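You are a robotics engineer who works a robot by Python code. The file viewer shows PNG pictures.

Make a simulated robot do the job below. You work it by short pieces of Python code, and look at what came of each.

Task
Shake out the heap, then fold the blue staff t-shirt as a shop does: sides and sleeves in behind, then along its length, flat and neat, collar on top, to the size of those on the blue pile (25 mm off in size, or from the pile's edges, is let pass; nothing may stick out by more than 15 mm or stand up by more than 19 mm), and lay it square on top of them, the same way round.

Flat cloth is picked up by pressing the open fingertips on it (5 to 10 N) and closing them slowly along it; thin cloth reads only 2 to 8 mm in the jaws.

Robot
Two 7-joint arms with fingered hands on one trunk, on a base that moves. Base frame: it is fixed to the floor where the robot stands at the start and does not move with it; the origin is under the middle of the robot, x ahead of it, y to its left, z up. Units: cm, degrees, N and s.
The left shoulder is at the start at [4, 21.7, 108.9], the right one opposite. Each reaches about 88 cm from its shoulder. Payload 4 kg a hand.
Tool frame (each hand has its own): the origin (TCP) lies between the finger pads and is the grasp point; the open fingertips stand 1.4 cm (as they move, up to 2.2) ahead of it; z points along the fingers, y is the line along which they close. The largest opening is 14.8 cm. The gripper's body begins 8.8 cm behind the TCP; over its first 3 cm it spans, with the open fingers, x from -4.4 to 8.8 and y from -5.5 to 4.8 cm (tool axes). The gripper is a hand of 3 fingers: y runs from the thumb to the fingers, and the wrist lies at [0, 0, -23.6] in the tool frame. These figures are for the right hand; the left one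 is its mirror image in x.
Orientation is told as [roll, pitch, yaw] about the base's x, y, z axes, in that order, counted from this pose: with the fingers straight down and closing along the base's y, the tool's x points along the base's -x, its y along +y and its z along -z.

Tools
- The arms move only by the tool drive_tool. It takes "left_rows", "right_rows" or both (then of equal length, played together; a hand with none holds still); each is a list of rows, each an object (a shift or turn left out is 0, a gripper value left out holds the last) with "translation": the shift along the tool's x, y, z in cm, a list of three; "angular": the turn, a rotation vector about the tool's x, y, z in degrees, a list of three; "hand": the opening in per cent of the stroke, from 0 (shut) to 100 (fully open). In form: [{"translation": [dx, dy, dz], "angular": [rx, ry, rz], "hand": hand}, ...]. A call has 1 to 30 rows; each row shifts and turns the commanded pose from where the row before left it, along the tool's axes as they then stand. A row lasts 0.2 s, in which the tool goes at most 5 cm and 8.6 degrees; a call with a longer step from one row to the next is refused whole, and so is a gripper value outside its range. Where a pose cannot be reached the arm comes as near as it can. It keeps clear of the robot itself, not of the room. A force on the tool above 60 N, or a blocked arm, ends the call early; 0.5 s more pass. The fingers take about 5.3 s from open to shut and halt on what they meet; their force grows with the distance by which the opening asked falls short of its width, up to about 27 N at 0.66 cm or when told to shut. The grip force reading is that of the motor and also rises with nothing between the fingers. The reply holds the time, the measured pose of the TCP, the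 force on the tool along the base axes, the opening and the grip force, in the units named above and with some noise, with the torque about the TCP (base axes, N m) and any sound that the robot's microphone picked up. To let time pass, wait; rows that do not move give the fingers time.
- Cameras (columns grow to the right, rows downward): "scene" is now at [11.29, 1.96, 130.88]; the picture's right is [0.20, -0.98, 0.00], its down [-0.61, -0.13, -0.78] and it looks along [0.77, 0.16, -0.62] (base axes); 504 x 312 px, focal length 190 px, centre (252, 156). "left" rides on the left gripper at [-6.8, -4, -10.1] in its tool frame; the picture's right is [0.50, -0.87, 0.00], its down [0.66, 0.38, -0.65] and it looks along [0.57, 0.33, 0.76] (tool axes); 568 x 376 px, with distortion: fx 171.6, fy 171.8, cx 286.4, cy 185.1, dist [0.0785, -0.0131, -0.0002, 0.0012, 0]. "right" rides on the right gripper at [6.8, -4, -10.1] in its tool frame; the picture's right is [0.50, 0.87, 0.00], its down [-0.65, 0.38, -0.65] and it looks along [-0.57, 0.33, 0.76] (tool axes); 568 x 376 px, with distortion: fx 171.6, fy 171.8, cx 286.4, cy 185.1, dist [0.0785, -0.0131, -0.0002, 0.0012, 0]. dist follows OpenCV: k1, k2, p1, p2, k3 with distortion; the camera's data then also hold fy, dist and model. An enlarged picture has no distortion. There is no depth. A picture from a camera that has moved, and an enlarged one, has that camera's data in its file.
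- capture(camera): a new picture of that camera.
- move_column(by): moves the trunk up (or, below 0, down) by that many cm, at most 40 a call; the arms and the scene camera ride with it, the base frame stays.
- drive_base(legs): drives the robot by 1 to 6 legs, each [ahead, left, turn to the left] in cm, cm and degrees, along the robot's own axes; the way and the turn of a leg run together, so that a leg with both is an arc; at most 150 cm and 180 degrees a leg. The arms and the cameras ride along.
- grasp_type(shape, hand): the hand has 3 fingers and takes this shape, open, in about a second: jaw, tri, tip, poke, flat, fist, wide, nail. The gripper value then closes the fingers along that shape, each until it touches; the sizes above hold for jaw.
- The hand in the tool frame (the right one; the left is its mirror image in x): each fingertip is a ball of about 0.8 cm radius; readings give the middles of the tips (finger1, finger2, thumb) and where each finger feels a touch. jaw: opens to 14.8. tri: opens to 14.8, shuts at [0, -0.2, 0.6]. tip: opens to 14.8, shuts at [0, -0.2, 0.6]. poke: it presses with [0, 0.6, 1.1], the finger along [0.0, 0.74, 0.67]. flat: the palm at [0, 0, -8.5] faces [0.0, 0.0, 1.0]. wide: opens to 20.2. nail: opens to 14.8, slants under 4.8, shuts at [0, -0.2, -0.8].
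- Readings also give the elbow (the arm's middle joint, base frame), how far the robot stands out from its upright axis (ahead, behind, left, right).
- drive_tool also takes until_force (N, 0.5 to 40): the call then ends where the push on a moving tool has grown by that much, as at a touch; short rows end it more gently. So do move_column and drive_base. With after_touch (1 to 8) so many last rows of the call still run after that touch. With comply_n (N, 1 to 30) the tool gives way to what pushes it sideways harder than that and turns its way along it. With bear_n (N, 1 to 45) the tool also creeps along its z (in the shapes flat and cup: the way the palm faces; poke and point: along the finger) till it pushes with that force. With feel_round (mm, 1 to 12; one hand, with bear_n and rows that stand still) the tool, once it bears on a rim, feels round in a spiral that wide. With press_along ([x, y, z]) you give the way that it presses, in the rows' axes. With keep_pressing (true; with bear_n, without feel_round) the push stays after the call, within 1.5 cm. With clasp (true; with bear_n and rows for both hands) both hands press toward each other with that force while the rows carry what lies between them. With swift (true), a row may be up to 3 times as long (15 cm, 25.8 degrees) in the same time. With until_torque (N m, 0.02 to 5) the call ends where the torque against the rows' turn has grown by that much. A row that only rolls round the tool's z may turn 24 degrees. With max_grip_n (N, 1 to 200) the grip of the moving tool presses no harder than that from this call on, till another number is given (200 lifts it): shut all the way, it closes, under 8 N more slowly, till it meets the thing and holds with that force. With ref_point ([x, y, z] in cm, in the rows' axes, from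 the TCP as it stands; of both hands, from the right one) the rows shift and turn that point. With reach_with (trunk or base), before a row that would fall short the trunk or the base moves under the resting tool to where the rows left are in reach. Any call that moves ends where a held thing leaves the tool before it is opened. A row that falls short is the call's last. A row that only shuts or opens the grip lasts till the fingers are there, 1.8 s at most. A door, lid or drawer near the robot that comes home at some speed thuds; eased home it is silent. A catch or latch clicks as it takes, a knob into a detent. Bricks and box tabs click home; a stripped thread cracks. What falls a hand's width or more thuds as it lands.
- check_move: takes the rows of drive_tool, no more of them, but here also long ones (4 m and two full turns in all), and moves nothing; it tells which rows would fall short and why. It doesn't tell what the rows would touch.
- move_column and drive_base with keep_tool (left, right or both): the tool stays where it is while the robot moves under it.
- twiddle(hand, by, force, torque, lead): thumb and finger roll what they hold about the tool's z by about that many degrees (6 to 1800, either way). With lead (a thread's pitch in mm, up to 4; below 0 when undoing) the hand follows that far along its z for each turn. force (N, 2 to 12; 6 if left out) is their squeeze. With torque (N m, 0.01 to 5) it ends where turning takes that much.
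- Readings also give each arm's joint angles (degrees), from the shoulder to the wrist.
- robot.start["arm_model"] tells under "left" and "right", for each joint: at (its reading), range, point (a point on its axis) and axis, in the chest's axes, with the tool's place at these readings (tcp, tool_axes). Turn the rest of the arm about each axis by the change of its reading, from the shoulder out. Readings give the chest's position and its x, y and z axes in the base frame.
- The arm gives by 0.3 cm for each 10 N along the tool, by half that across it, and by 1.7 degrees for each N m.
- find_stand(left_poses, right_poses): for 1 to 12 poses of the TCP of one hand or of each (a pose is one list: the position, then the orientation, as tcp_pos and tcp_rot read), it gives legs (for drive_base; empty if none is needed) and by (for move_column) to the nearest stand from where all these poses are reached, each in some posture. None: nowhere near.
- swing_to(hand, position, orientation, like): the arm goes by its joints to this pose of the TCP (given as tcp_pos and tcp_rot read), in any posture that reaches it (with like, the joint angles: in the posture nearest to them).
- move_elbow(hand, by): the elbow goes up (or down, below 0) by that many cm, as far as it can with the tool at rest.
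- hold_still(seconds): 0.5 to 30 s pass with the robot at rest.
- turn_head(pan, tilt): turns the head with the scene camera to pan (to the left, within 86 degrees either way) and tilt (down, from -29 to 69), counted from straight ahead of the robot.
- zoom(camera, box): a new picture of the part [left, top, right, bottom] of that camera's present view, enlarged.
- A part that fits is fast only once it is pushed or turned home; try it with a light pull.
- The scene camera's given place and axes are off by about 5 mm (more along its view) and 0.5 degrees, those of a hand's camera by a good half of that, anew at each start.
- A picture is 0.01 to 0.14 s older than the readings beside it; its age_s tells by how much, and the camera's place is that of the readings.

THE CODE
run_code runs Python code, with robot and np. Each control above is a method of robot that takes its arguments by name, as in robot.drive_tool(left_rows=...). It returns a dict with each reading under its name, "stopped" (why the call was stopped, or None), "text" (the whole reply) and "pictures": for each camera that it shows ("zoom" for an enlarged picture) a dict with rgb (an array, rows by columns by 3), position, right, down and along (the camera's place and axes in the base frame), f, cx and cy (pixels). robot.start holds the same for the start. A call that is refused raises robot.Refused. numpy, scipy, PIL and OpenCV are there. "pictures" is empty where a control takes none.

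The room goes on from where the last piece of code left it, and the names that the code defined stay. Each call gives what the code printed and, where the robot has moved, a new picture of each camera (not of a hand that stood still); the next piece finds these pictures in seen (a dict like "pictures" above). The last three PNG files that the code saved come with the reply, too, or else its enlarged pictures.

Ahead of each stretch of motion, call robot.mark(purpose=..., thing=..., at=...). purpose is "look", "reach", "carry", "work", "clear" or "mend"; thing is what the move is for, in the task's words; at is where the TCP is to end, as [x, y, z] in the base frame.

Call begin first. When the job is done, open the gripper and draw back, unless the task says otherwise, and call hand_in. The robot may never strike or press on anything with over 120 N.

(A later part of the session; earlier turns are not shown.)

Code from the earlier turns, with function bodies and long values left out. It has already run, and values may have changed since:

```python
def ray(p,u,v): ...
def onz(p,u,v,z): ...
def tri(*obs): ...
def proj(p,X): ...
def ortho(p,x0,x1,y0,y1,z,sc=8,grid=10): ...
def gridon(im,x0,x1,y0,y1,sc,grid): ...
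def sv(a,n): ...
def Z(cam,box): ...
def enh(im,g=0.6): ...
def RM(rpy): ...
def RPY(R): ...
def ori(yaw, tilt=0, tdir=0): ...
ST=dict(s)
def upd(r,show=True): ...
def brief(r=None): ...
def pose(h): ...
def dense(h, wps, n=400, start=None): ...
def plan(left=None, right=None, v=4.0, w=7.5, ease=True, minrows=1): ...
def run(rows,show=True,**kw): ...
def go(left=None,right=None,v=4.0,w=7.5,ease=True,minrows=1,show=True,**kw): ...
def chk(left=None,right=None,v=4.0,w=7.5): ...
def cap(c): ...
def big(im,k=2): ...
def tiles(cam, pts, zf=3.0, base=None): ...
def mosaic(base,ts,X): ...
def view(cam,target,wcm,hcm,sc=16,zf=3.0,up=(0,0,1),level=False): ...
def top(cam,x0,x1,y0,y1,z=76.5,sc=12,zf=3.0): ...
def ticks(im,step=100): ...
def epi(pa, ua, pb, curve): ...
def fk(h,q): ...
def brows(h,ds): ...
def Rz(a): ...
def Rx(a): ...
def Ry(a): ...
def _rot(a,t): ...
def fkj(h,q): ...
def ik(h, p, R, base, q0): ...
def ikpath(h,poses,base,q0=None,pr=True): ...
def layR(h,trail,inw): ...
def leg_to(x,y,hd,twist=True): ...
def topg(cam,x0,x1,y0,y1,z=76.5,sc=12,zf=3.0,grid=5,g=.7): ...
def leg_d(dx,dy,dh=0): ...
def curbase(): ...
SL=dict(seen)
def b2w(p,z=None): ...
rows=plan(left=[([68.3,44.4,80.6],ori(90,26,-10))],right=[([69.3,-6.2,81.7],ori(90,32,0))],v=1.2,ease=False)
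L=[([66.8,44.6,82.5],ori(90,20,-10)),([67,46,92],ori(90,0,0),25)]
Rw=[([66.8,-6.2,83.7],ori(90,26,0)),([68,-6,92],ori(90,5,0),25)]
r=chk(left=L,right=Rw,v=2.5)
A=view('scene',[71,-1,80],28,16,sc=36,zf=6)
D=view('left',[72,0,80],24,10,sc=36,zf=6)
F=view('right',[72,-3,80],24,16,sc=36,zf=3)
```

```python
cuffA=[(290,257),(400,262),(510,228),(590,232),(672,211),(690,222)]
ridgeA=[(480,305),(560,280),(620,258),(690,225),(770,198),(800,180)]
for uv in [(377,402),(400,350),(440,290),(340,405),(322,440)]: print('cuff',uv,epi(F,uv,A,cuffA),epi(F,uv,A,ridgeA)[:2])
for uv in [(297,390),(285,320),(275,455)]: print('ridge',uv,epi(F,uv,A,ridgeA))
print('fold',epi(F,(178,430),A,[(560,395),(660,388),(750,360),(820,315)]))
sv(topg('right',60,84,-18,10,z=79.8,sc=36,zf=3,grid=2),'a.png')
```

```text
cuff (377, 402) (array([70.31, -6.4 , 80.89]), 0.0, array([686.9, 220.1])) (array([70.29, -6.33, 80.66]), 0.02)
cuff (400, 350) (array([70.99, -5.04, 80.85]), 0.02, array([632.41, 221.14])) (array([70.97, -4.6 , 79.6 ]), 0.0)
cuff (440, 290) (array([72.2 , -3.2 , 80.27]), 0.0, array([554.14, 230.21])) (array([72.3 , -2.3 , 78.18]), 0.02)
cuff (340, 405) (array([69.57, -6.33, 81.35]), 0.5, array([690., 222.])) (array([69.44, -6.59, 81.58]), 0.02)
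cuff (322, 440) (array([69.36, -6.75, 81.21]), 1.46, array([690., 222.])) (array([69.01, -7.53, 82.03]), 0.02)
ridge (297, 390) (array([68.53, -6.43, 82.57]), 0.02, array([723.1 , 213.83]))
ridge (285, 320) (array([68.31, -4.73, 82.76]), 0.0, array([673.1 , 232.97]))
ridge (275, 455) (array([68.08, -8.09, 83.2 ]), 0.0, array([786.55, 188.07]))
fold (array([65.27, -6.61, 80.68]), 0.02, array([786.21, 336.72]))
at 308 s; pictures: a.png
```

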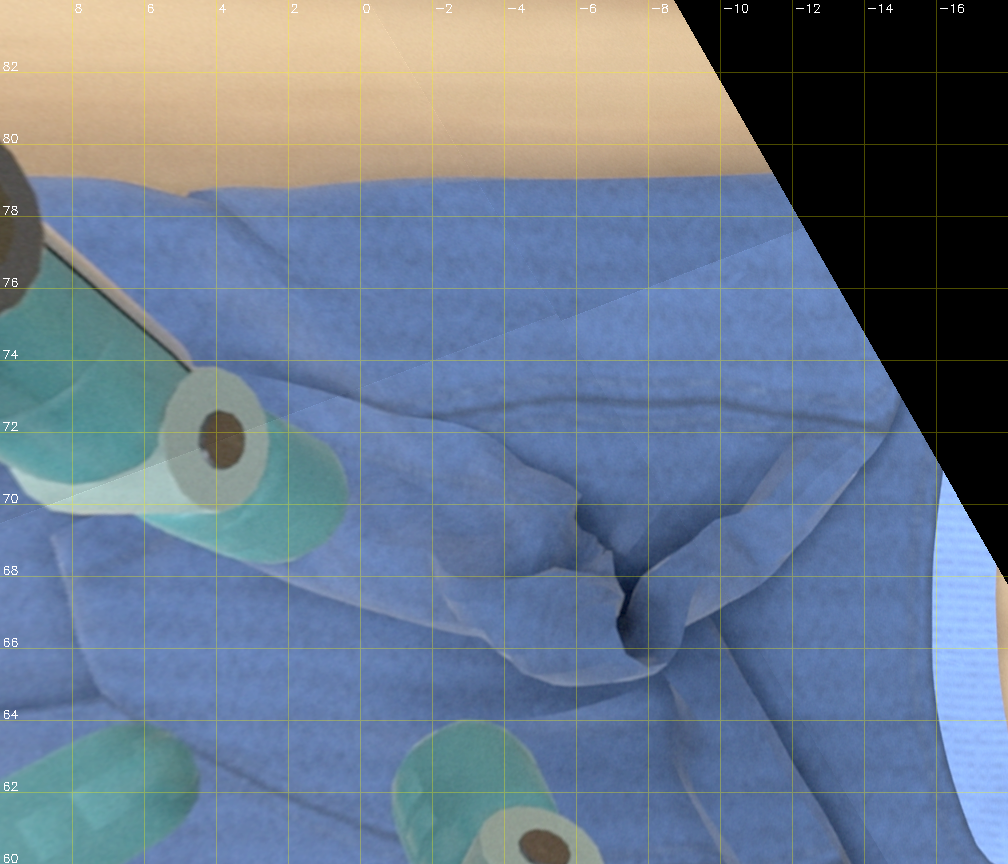

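```python
RR=ori(88,-11,0)
robot.mark(purpose='reach',thing="blue staff t-shirt's far cuff",at=[70.1,-5,81.4])
Rw=[([70.5,-5.2,85],RR,20),([70.2,-5,81.45],RR,20)]
r=chk(right=Rw,v=2)
if 'every row' in r['text']:
    go(right=Rw,v=2)
    sv(big(enh(Z('right',[210,100,360,200])['rgb'],.55)),'a.png')
```

```text
8 rows: every row is in reach
right fingertips at the last pose, as now bent (base frame): [[68.7, -7.4, 81.2], [68.9, -2.8, 81.1], [72.6, -5.2, 80.4]]
t 310.9 stopped: None base [14.44, 22.96, -14.2] chest z 107.97
  left [67.1, 45.96, 92.01] [0.2, -0.3, 89.7] F [-0.2, -0.2, -0.1] gap 3.65 gf 0.1 q [110, 62, -102, 107, -117, 113, 21]
  right [70.18, -5.1, 81.49] [10.9, 0.6, 88.3] F [0.5, 0.1, 1.0] gap 3.01 gf 0.1 q [89, 11, -96, 46, -122, 117, -17]
at 311 s; pictures: scene, right, a.png
```

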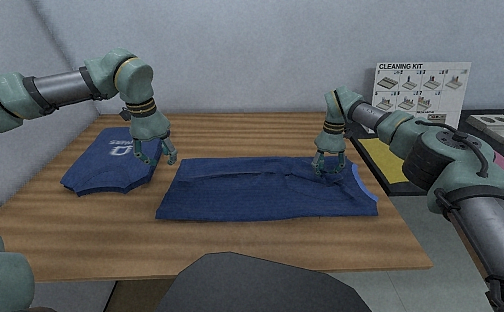

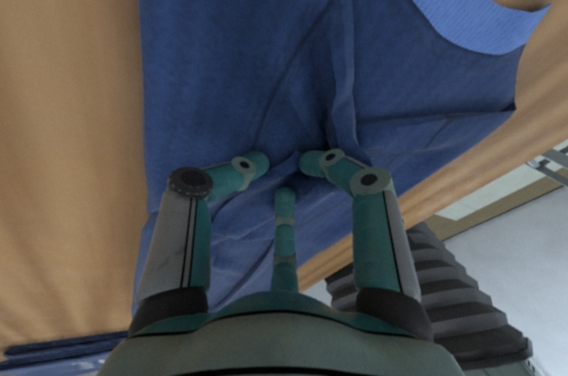

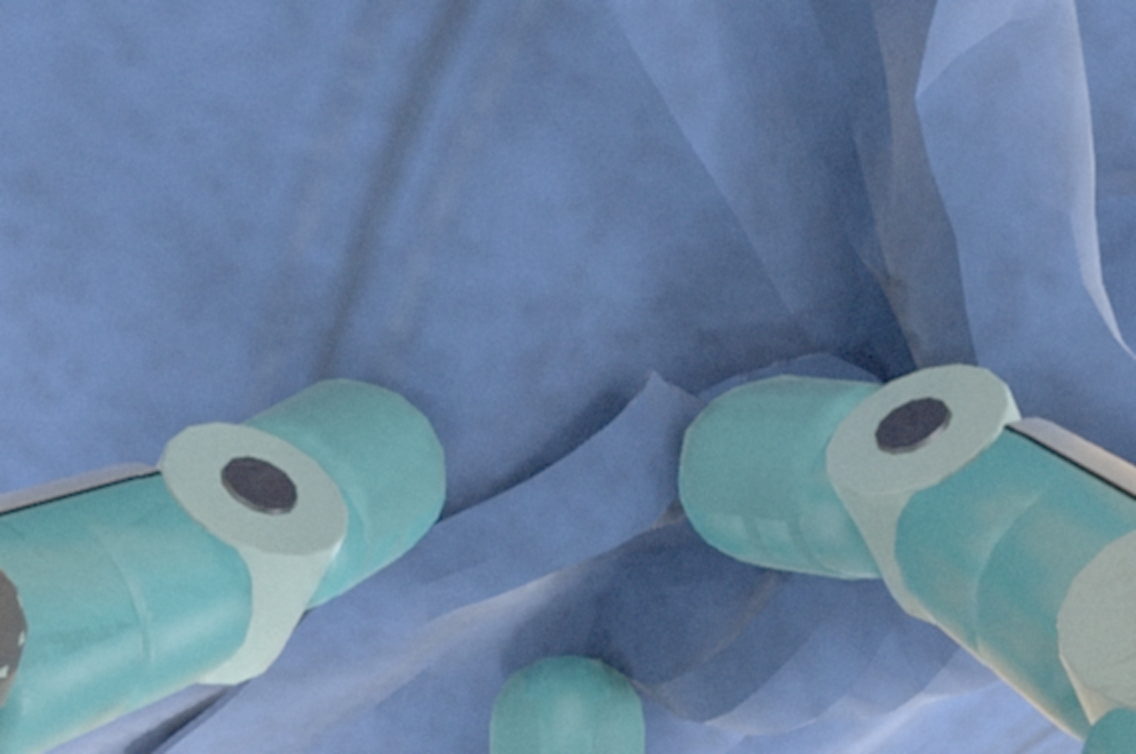

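```python
rows=plan(right=[([69.9,-4.9,81.1],RR,10)],ease=False); rows['right_rows']+=[{'hand':0},{'hand':0},{'hand':0}]
run(rows); print(ST['right_fingertips'])
robot.mark(purpose='work',thing="blue staff t-shirt's far sleeve: lay it out flat",at=[67.5,-4.6,84.3])
go(right=[([67.5,-4.6,84.3],ori(84,5,0))],v=1.5)
A=view('scene',[69,-2,81],24,14,sc=36,zf=6); sv(ticks(enh(A['rgb'],.6)),'b.png')
sv(big(enh(Z('right',[200,90,380,220])['rgb'],.55)),'a.png')
```

```text
t 313.1 stopped: None base [14.44, 22.95, -14.2] chest z 107.97
  left [67.1, 45.95, 92.01] [0.2, -0.3, 89.7] F [-0.4, -0.4, 0.0] gap 3.65 gf 0.0 q [110, 62, -102, 107, -117, 113, 21]
  right [69.85, -4.91, 81.09] [10.9, 0.2, 87.7] F [1.3, -0.4, 0.9] gap 0.0 gf 27.3 q [89, 12, -96, 48, -122, 116, -15]
[[0.71, 0.56, 0.78], [-0.83, 0.6, 0.64], [-0.05, -0.54, 0.66]]
t 315.4 stopped: None base [14.44, 22.96, -14.2] chest z 107.97
  left [67.09, 45.95, 92.01] [0.2, -0.3, 89.7] F [0.0, 0.0, 0.1] gap 3.65 gf 0.0 q [110, 62, -102, 107, -117, 113, 21]
  right [67.45, -4.61, 84.32] [-4.7, -0.6, 84.2] F [-0.1, -0.6, -1.2] gap 0.0 gf 26.8 q [88, 27, -87, 83, -129, 107, 13]
at 316 s; pictures: scene, right, b.png, a.png
```

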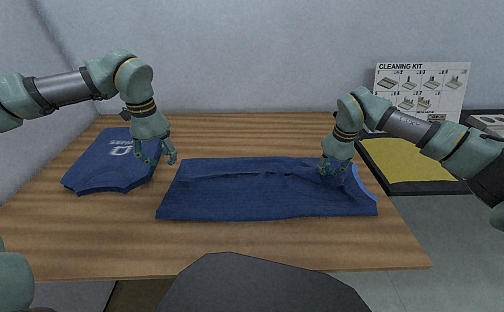

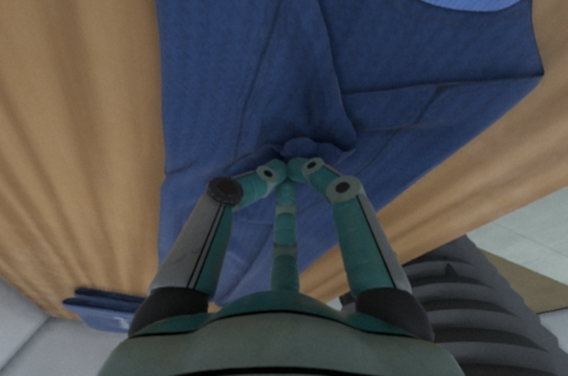

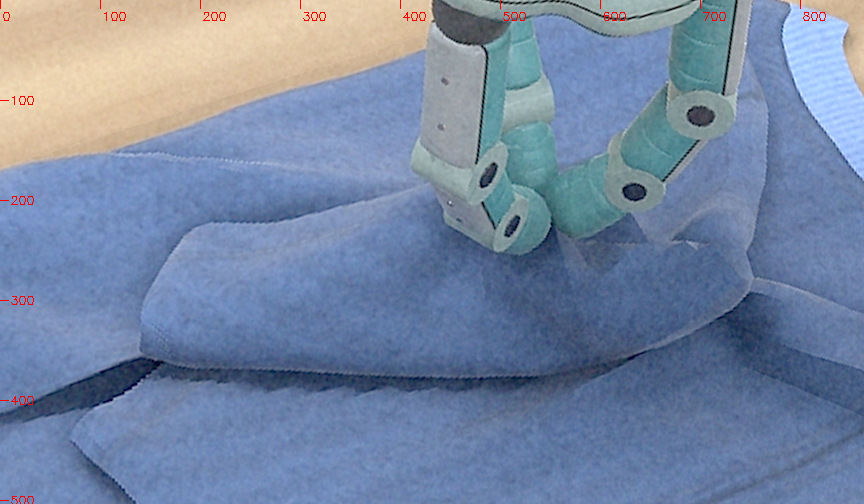

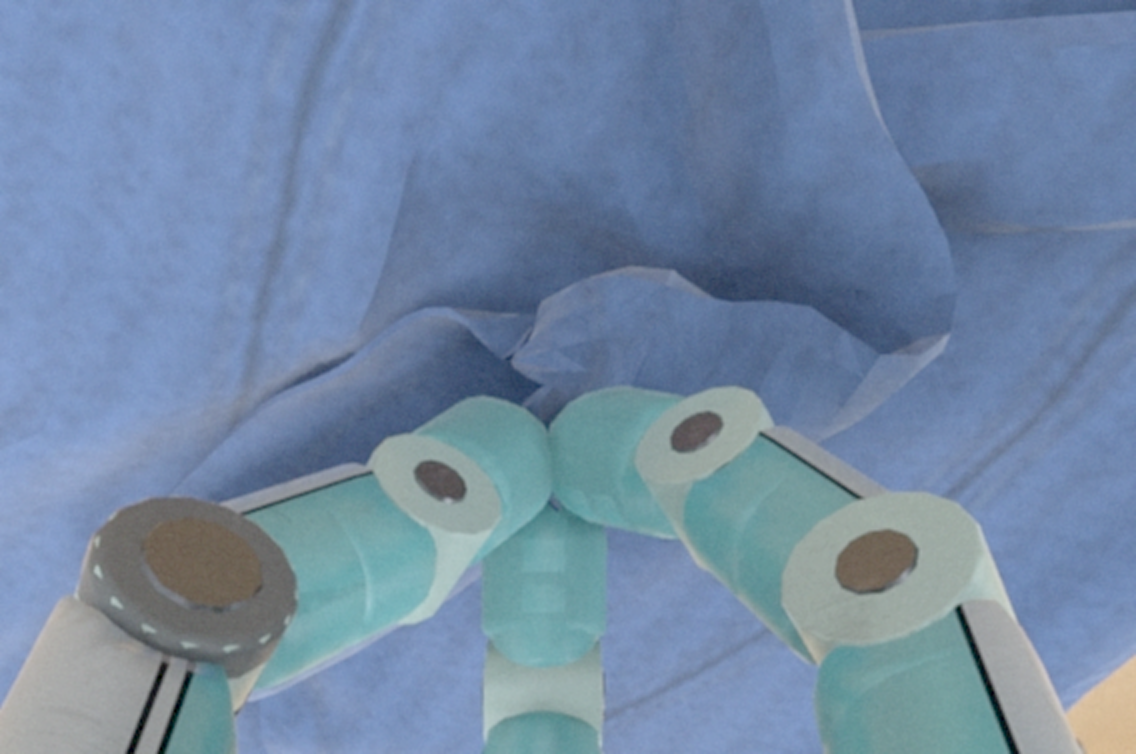

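```python
robot.mark(purpose='work',thing="blue staff t-shirt's far sleeve: lay it out flat",at=[60,-3.8,82])
go(right=[([63.5,-4.2,84.8],ori(80,12,-10)),([60.2,-3.8,82.6],ori(76,18,-14))],v=1.5)
sv(topg('scene',45,90,-28,58,z=78.8,sc=14,zf=3),'a.png')
A=view('scene',[66,-1,80],28,18,sc=36,zf=6); sv(ticks(enh(A['rgb'],.6)),'b.png')
```

```text
t 318.0 stopped: None base [14.44, 22.96, -14.2] chest z 107.97
  left [67.1, 45.94, 92.01] [0.2, -0.3, 89.7] F [0.1, -0.2, 0.1] gap 3.65 gf 0.0 q [110, 62, -102, 106, -117, 113, 21]
  right [60.28, -3.78, 82.58] [-18.0, 0.2, 76.1] F [-0.5, 0.1, -1.4] gap 0.0 gf 26.9 q [84, 37, -87, 115, -147, 106, 44]
at 325 s; pictures: scene, right, a.png, b.png
```

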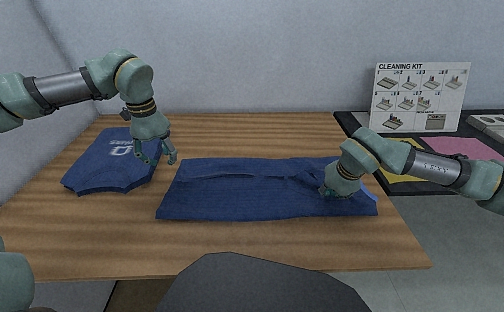

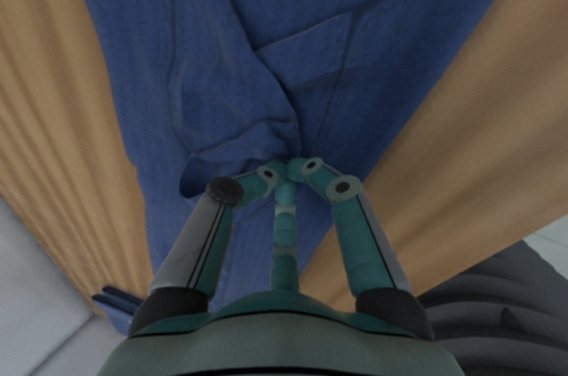

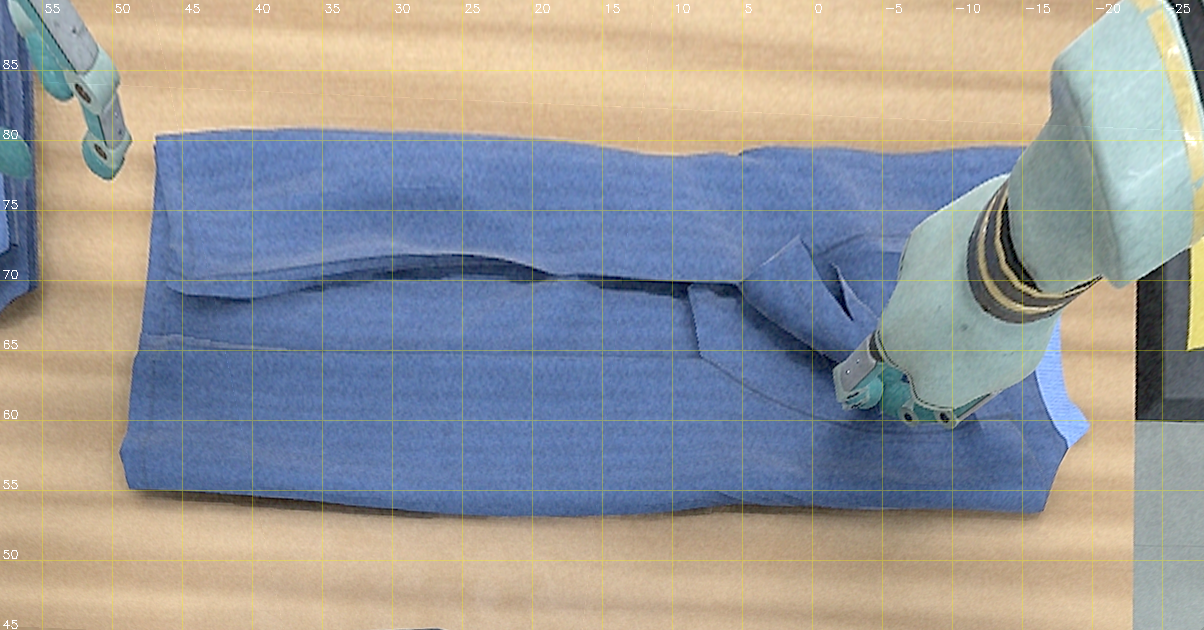

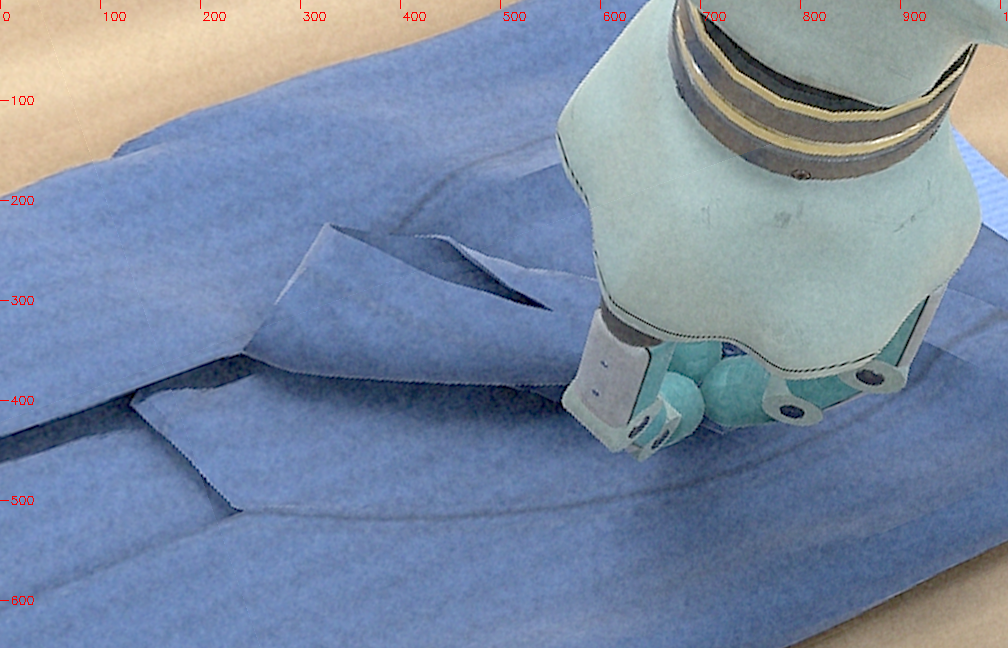

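```python
rows=plan(right=[([60.6,-3.2,81.2],ori(76,16,-14))],v=1.2,ease=False); rows['right_rows']+=[{'hand':16}]
run(rows)
robot.mark(purpose='clear',thing="blue staff t-shirt's far sleeve",at=[64,-4,88])
go(right=[([59.6,-3,83],ori(78,12,-14)),([64,-4,88.5],ori(85,3,0),14)],v=2.2)
sv(topg('scene',45,90,-28,58,z=78.8,sc=14,zf=3),'a.png')
A=view('scene',[66,-1,80],28,18,sc=36,zf=6); sv(ticks(enh(A['rgb'],.6)),'b.png')
F=view('right',[66,-1,80],24,18,sc=36,zf=2.5); sv(ticks(enh(F['rgb'],.6)),'c.png')
```

```text
t 329.8 stopped: None base [14.44, 22.95, -14.2] chest z 107.97
  left [67.09, 45.94, 92.02] [0.2, -0.3, 89.7] F [-0.2, -0.4, 0.3] gap 3.65 gf 0.1 q [110, 62, -102, 106, -117, 113, 21]
  right [60.58, -3.22, 81.15] [-16.3, 0.0, 75.6] F [-0.4, -0.9, -0.6] gap 2.41 gf 0.1 q [82, 35, -87, 113, -146, 106, 44]
t 332.0 stopped: None base [14.44, 22.96, -14.2] chest z 107.97
  left [67.09, 45.95, 92.01] [0.2, -0.3, 89.7] F [0.0, -0.2, 0.4] gap 3.65 gf 0.1 q [110, 62, -102, 107, -117, 113, 21]
  right [64.05, -4.0, 88.52] [-2.7, -0.1, 85.0] F [-0.2, 0.6, -0.5] gap 2.14 gf 0.1 q [94, 29, -88, 90, -126, 112, 15]
at 332 s; pictures: scene, right, a.png, b.png, c.png
```

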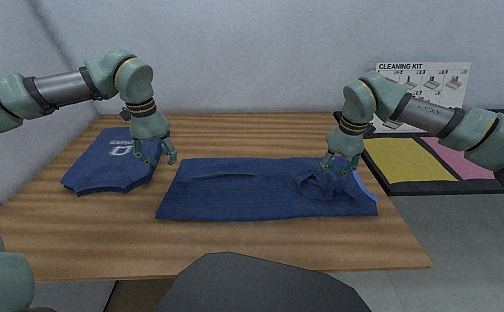

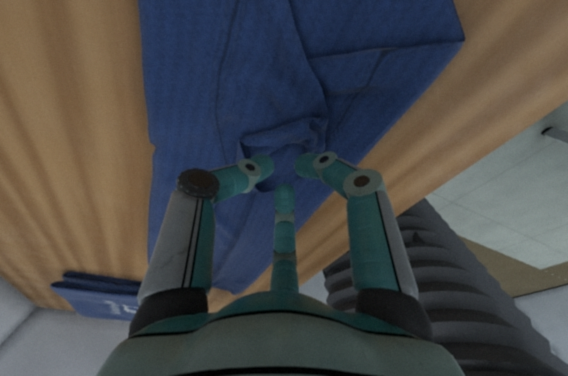

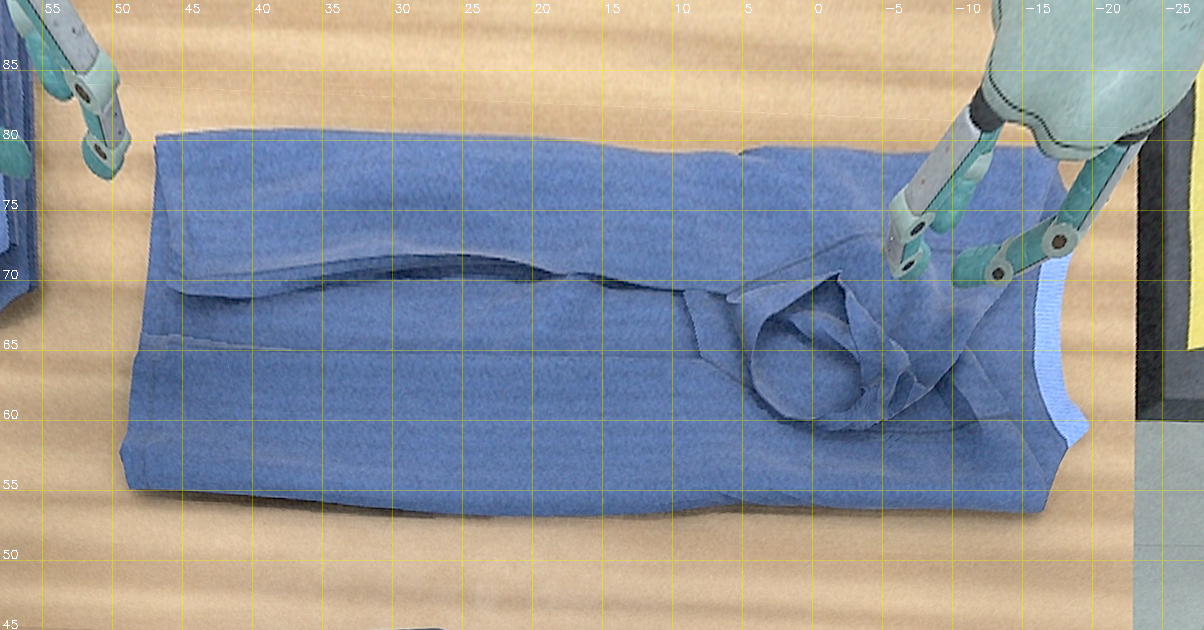

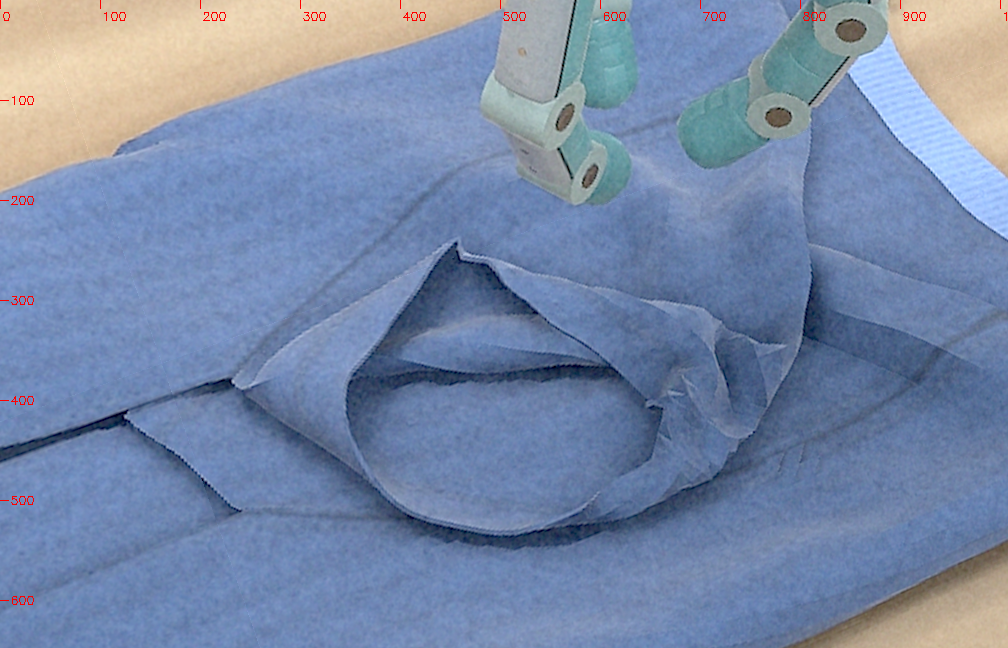

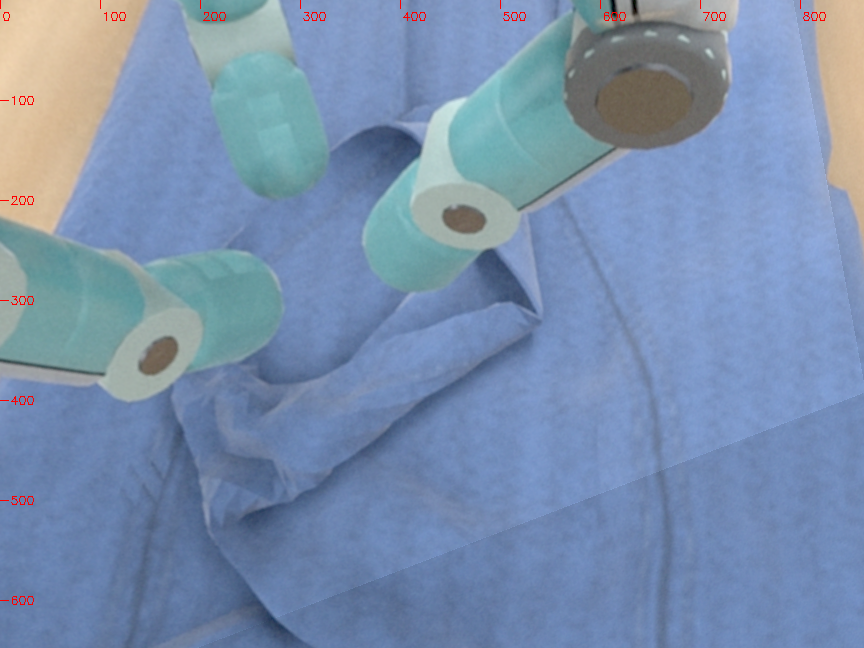

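```python
print('apex',tri((A,457,242),(F,541,319)))
print('top corner',tri((A,785,347),(F,215,530)),tri((A,740,440),(F,172,395)))
print('seam',epi(F,(640,360),A,[(300,305),(400,210),(470,160),(560,130)]),epi(F,(662,500),A,[(400,210),(470,160),(560,130),(690,115)]))
print('ring left',epi(F,(400,122),A,[(350,385),(350,440),(380,490),(430,520)]))
print('mid upper',epi(F,(400,410),A,[(457,245),(560,280),(680,305),(720,325)]))
```

```text
apex (array([68.88, -1.04, 80.75]), [0.06, 0.06])
top corner (array([61.3 , -7.18, 80.18]), [0.02, 0.02]) (array([59.25, -4.04, 80.23]), [0.28, 0.28])
seam (array([71.7 , -1.64, 80.07]), 0.02, array([426.55, 191.03])) (array([72.04, -5.49, 80.16]), 0.02, array([535.17, 138.28]))
ring left (array([64.55,  4.49, 81.93]), 0.08, array([350., 385.]))
mid upper (array([65.44, -3.81, 80.48]), 0.02, array([601.38, 288.62]))
at 332 s; pictures: none, as the robot has not moved
```

```python
RR=ori(60,-11,-30)
robot.mark(purpose='reach',thing="blue staff t-shirt's far cuff",at=[68.2,-0.6,81.3])
Rw=[([68.5,-0.8,84],RR,20),([68.4,-0.7,81.3],RR,20)]
r=chk(right=Rw,v=2)
if 'every row' in r['text']:
    go(right=Rw,v=2)
    sv(big(enh(Z('right',[210,100,360,200])['rgb'],.55)),'a.png')
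```

```text
7 rows: every row is in reach
right fingertips at the last pose, as now bent (base frame): [[66.8, -1.5, 80.9], [68.3, 1.2, 81.0], [69.9, -1.5, 80.4]]
t 334.4 stopped: None base [14.44, 22.95, -14.2] chest z 107.97
  left [67.1, 45.96, 92.02] [0.2, -0.3, 89.7] F [0.1, 0.0, -0.2] gap 3.65 gf 0.1 q [110, 62, -102, 107, -117, 113, 21]
  right [68.43, -0.61, 81.3] [10.9, -0.2, 60.3] F [1.1, -0.1, 1.1] gap 3.08 gf 0.0 q [86, 14, -88, 59, -122, 115, 22]
at 335 s; pictures: scene, right, a.png
```

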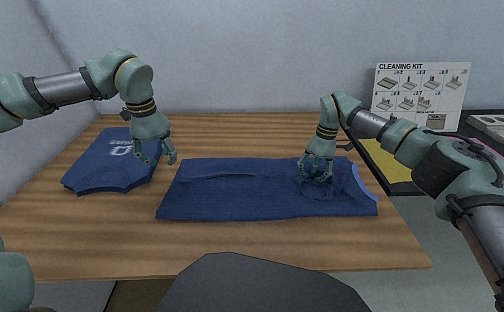

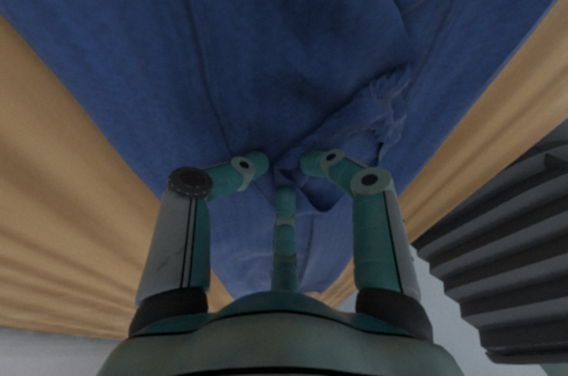

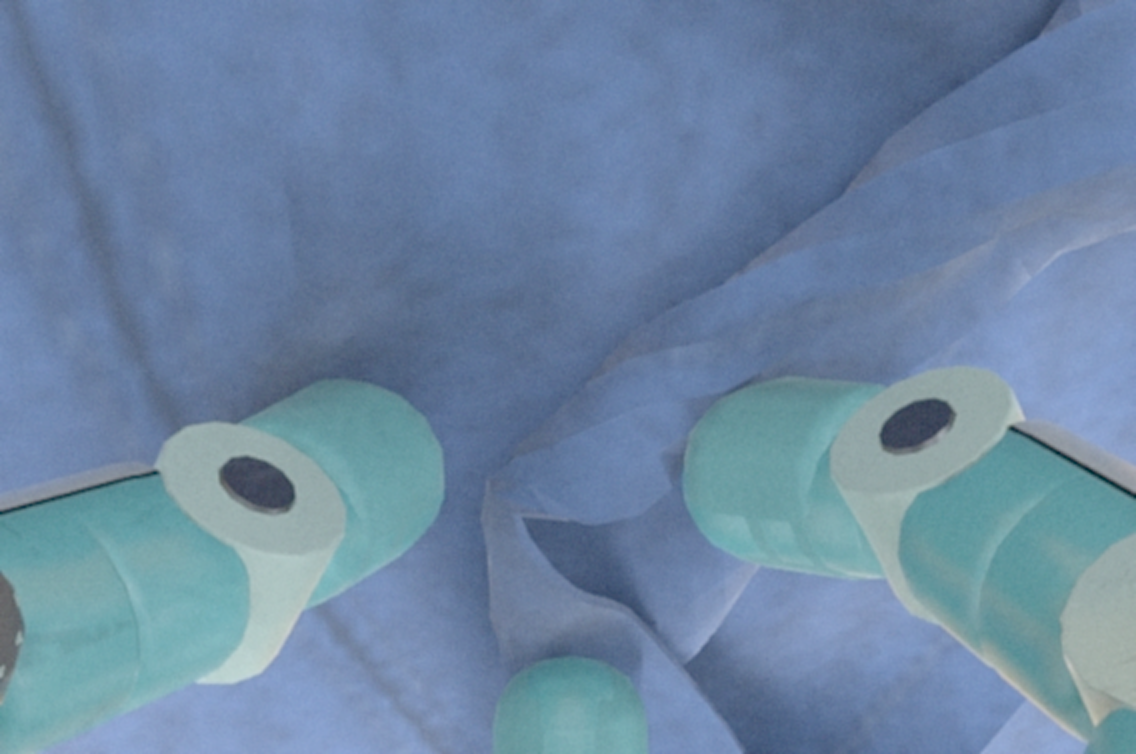

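```python
rows=plan(right=[([68.5,-0.2,80.9],RR,10)],ease=False); rows['right_rows']+=[{'hand':0},{'hand':0},{'hand':0}]
run(rows); print(ST['right_fingertips'])
robot.mark(purpose='work',thing="blue staff t-shirt's far sleeve: lay it out flat",at=[64.5,3.5,84])
go(right=[([67.3,1,83],ori(58,-3,-30)),([64.5,3.6,84],ori(55,8,-35))],v=1.5)
A=view('scene',[66,1,81],26,16,sc=38,zf=6); sv(ticks(enh(A['rgb'],.6)),'b.png')
sv(big(enh(Z('right',[180,60,420,230])['rgb'],.55)),'a.png')
```

```text
t 337.0 stopped: None base [14.44, 22.95, -14.2] chest z 107.97
  left [67.1, 45.95, 92.01] [0.2, -0.3, 89.7] F [-0.2, -0.3, 0.0] gap 3.65 gf 0.1 q [110, 62, -102, 107, -117, 113, 21]
  right [68.5, -0.26, 80.96] [11.0, -0.2, 59.9] F [1.1, -0.6, 0.1] gap 0.0 gf 26.6 q [86, 14, -88, 58, -122, 114, 22]
[[0.76, 0.63, 0.85], [-0.59, 0.39, 0.76], [0.02, -0.46, 0.62]]
t 338.7 stopped: None base [14.44, 22.95, -14.2] chest z 108.16
  left [67.1, 45.96, 92.01] [0.2, -0.3, 89.7] F [-0.3, -0.5, 0.2] gap 3.65 gf 0.1 q [110, 62, -102, 107, -117, 113, 21]
  right [64.55, 3.6, 83.95] [-7.7, 0.1, 54.8] F [-0.4, -0.8, -0.6] gap 0.0 gf 26.3 q [86, 19, -86, 93, -139, 115, 56]
at 343 s; pictures: scene, right, b.png, a.png
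```

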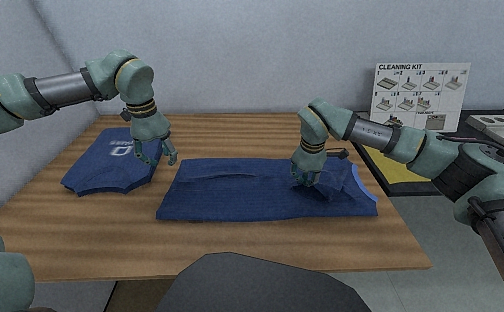

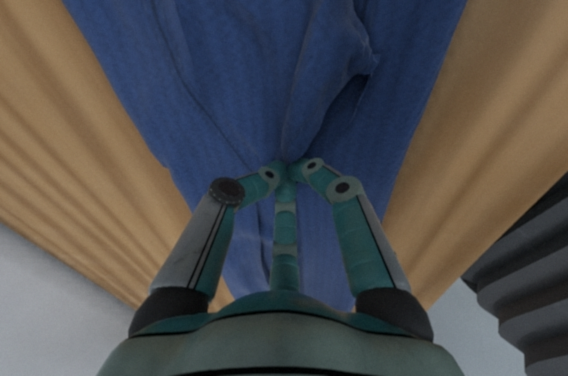

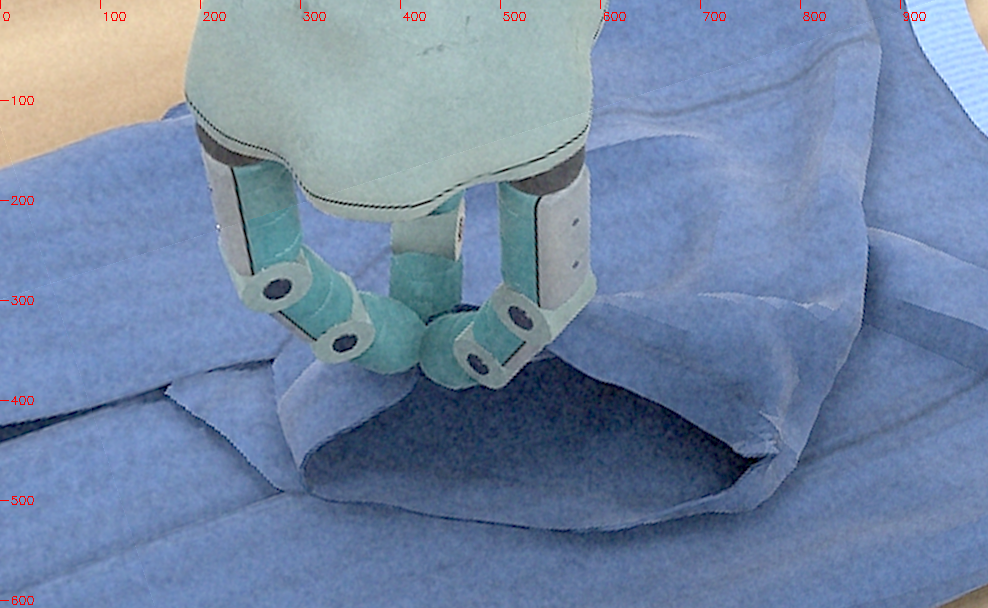

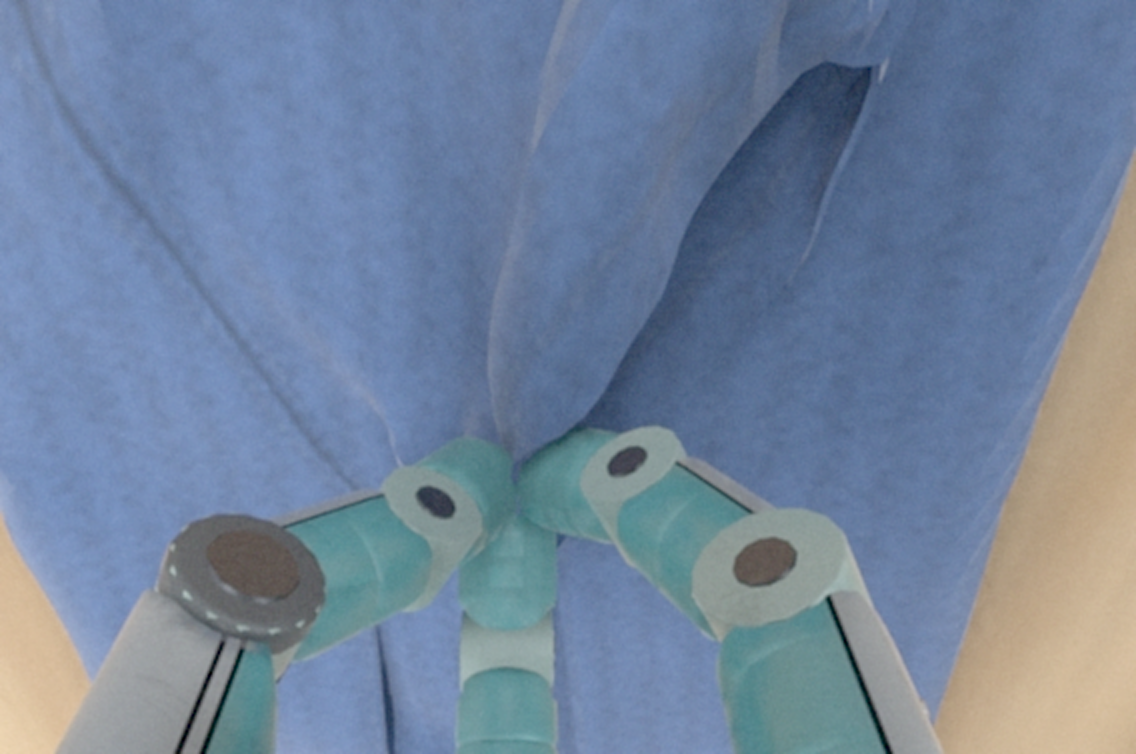

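```python
rows=plan(right=[([62.8,4.4,82.6],ori(55,14,-35)),([62,4.7,81.1],ori(55,18,-35))],v=1.3); rows['right_rows']+=[{'hand':14}]
run(rows)
robot.mark(purpose='clear',thing="blue staff t-shirt's far sleeve",at=[62,8,92])
go(right=[([60.8,5.5,83],ori(58,14,-35)),([62,8,92],ori(75,5,0),25)],v=2.5)
sv(topg('scene',45,90,-28,58,z=78.8,sc=14,zf=3),'a.png')
A=view('scene',[66,-1,80],30,18,sc=34,zf=6); sv(ticks(enh(A['rgb'],.6)),'b.png')
F=view('right',[66,35,80],34,22,sc=28,zf=3); sv(ticks(enh(F['rgb'],.6)),'c.png')
```

```text
t 348.7 stopped: None base [14.44, 22.95, -14.2] chest z 108.27
  left [67.09, 45.95, 92.01] [0.2, -0.3, 89.7] F [0.4, -0.8, -0.2] gap 3.65 gf 0.1 q [109, 62, -102, 107, -117, 113, 21]
  right [61.94, 4.73, 81.13] [-18.2, 0.1, 55.1] F [-0.2, 0.1, -1.1] gap 2.29 gf 0.0 q [86, 19, -93, 107, -150, 113, 72]
t 350.7 stopped: None base [14.44, 22.96, -14.2] chest z 108.27
  left [67.1, 45.96, 92.01] [0.2, -0.3, 89.7] F [-0.1, -0.8, 0.2] gap 3.65 gf 0.0 q [109, 62, -102, 107, -117, 113, 21]
  right [61.97, 8.01, 91.97] [-5.0, -1.3, 75.3] F [-0.2, -0.4, -0.9] gap 3.8 gf 0.2 q [96, 18, -86, 97, -126, 114, 42]
at 351 s; pictures: scene, right, a.png, b.png, c.png
```

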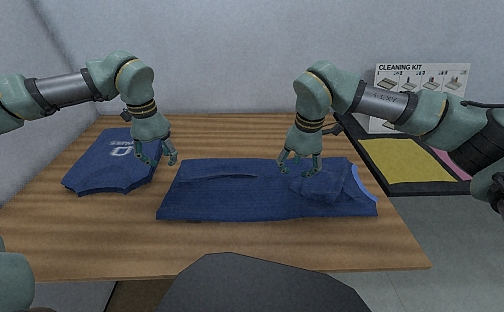

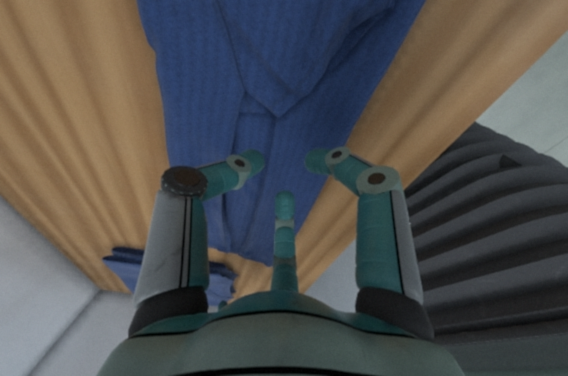

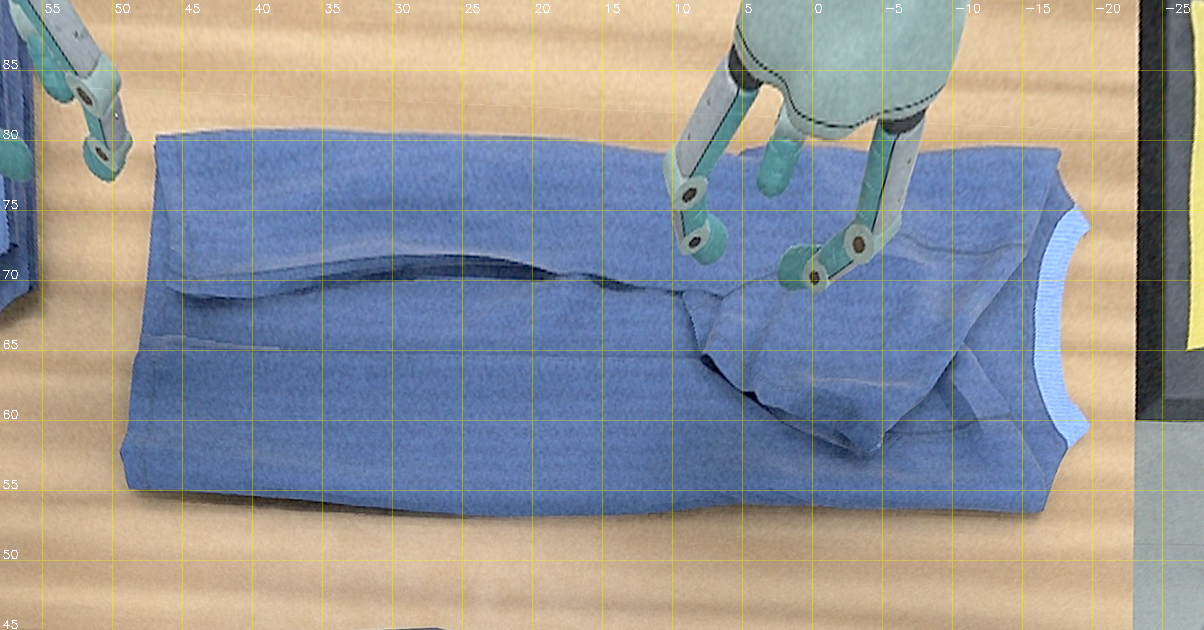

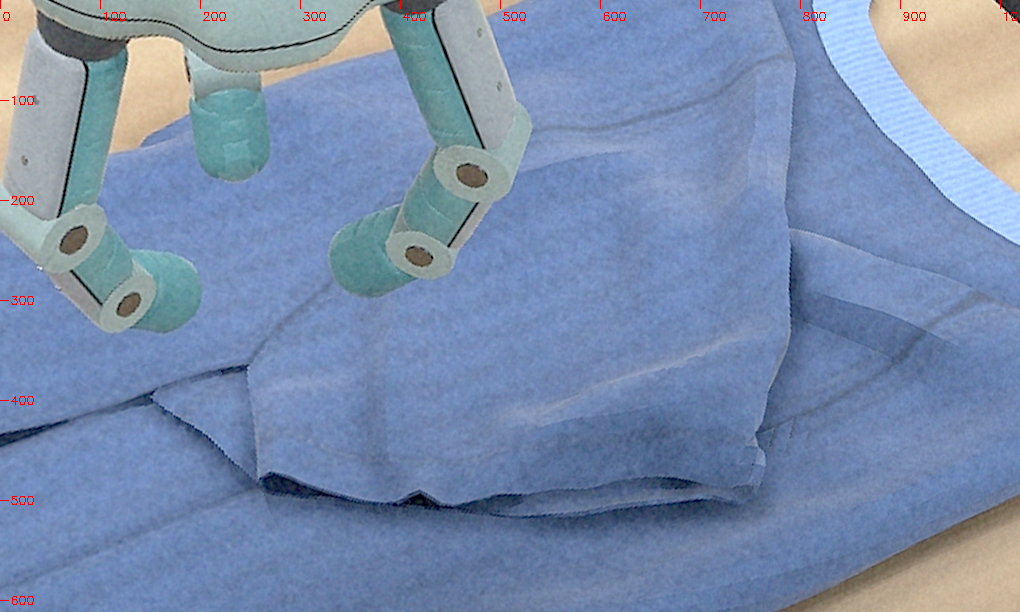

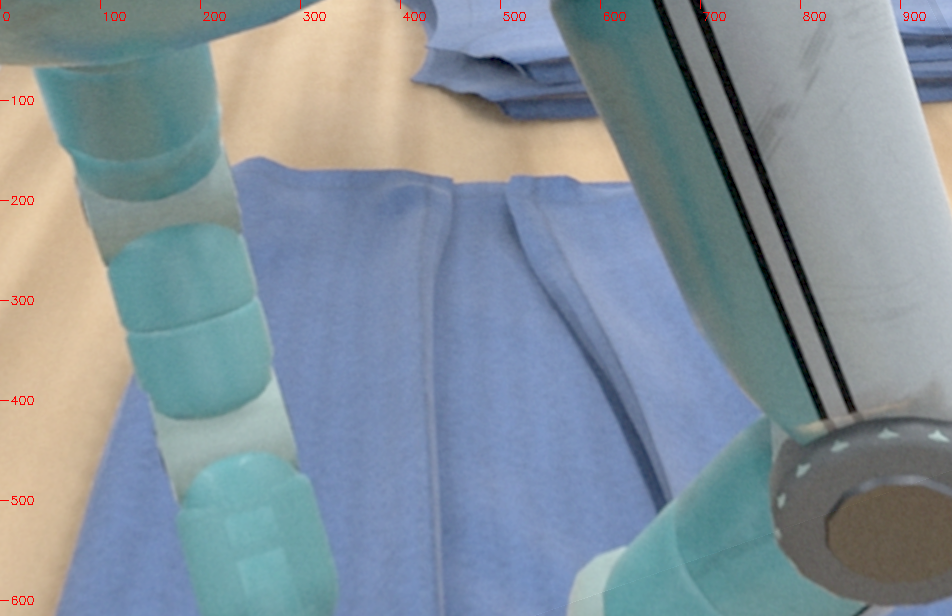

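```python
A=view('scene',[68,-28,77],26,16,sc=36,zf=6); D=view('left',[68,-28,77],26,16,sc=36,zf=6)
sv(np.vstack([ticks(enh(A['rgb'],.6)),ticks(enh(D['rgb'],.6))]),'a.png')
sv(ticks(big(enh(SL['scene']['rgb'][130:230,260:400],.6),7),70),'b.png')
```

```text
at 351 s; pictures: a.png, b.png
```

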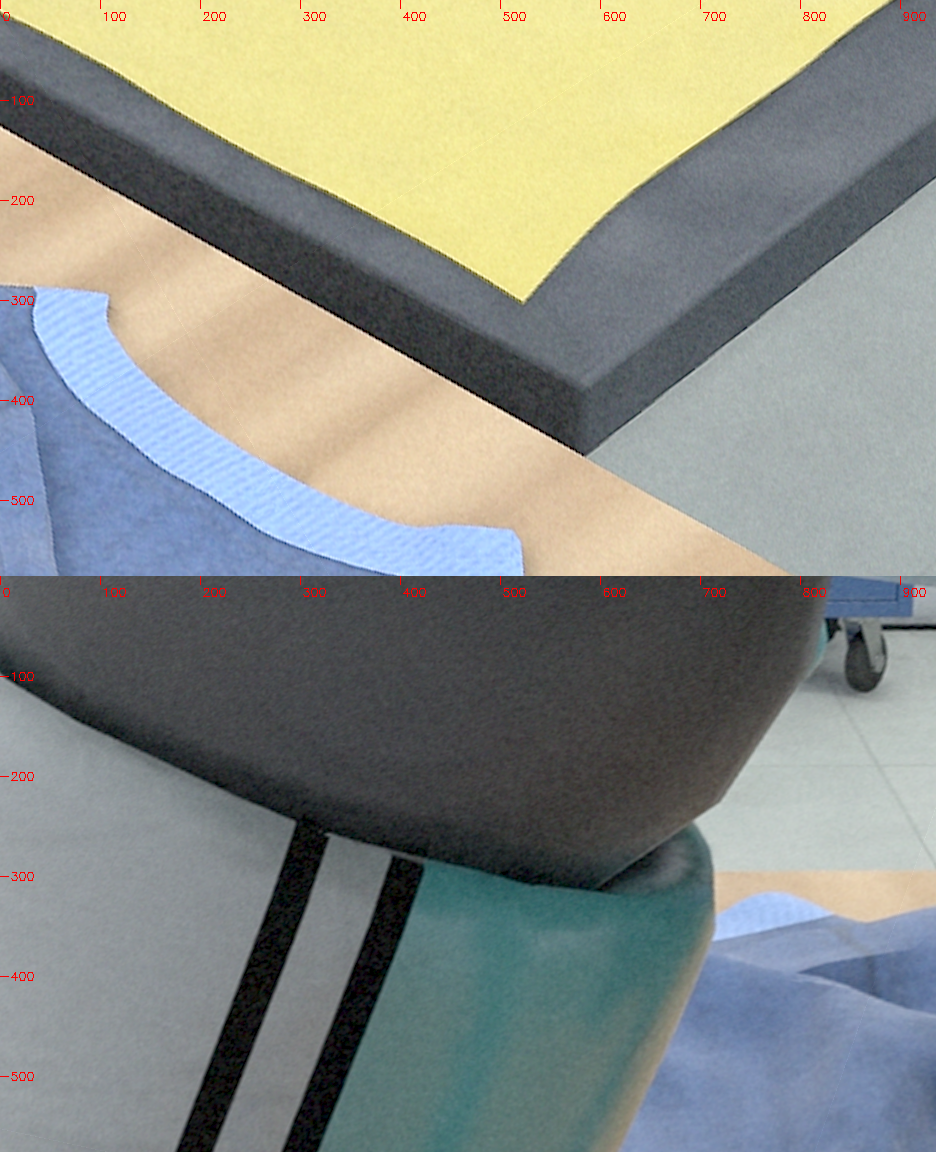

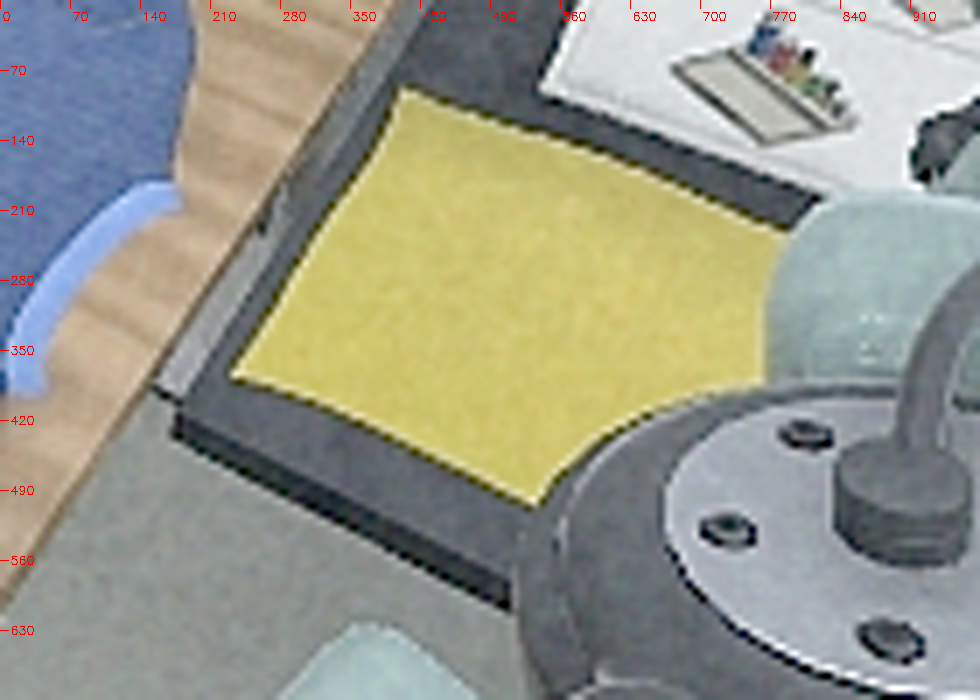

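```python
import inspect
brief()
```

```text
t 350.7 stopped: None base [14.44, 22.96, -14.2] chest z 108.27
  left [67.1, 45.96, 92.01] [0.2, -0.3, 89.7] F [-0.1, -0.8, 0.2] gap 3.65 gf 0.0 q [109, 62, -102, 107, -117, 113, 21]
  right [61.97, 8.01, 91.97] [-5.0, -1.3, 75.3] F [-0.2, -0.4, -0.9] gap 3.8 gf 0.2 q [96, 18, -86, 97, -126, 114, 42]
at 351 s; pictures: none, as the robot has not moved
```

```python
s=cap('scene'); l=cap('left'); r_=cap('right')
sv(big(enh(s['rgb'],.8),2),'a.png')
sv(topg('scene',38,110,-35,95,z=78.8,sc=8),'b.png')
sv(np.vstack([big(enh(l['rgb'],.8),2),big(enh(r_['rgb'],.8),2)]),'c.png')
```

```text
at 351 s; pictures: a.png, b.png, c.png
```

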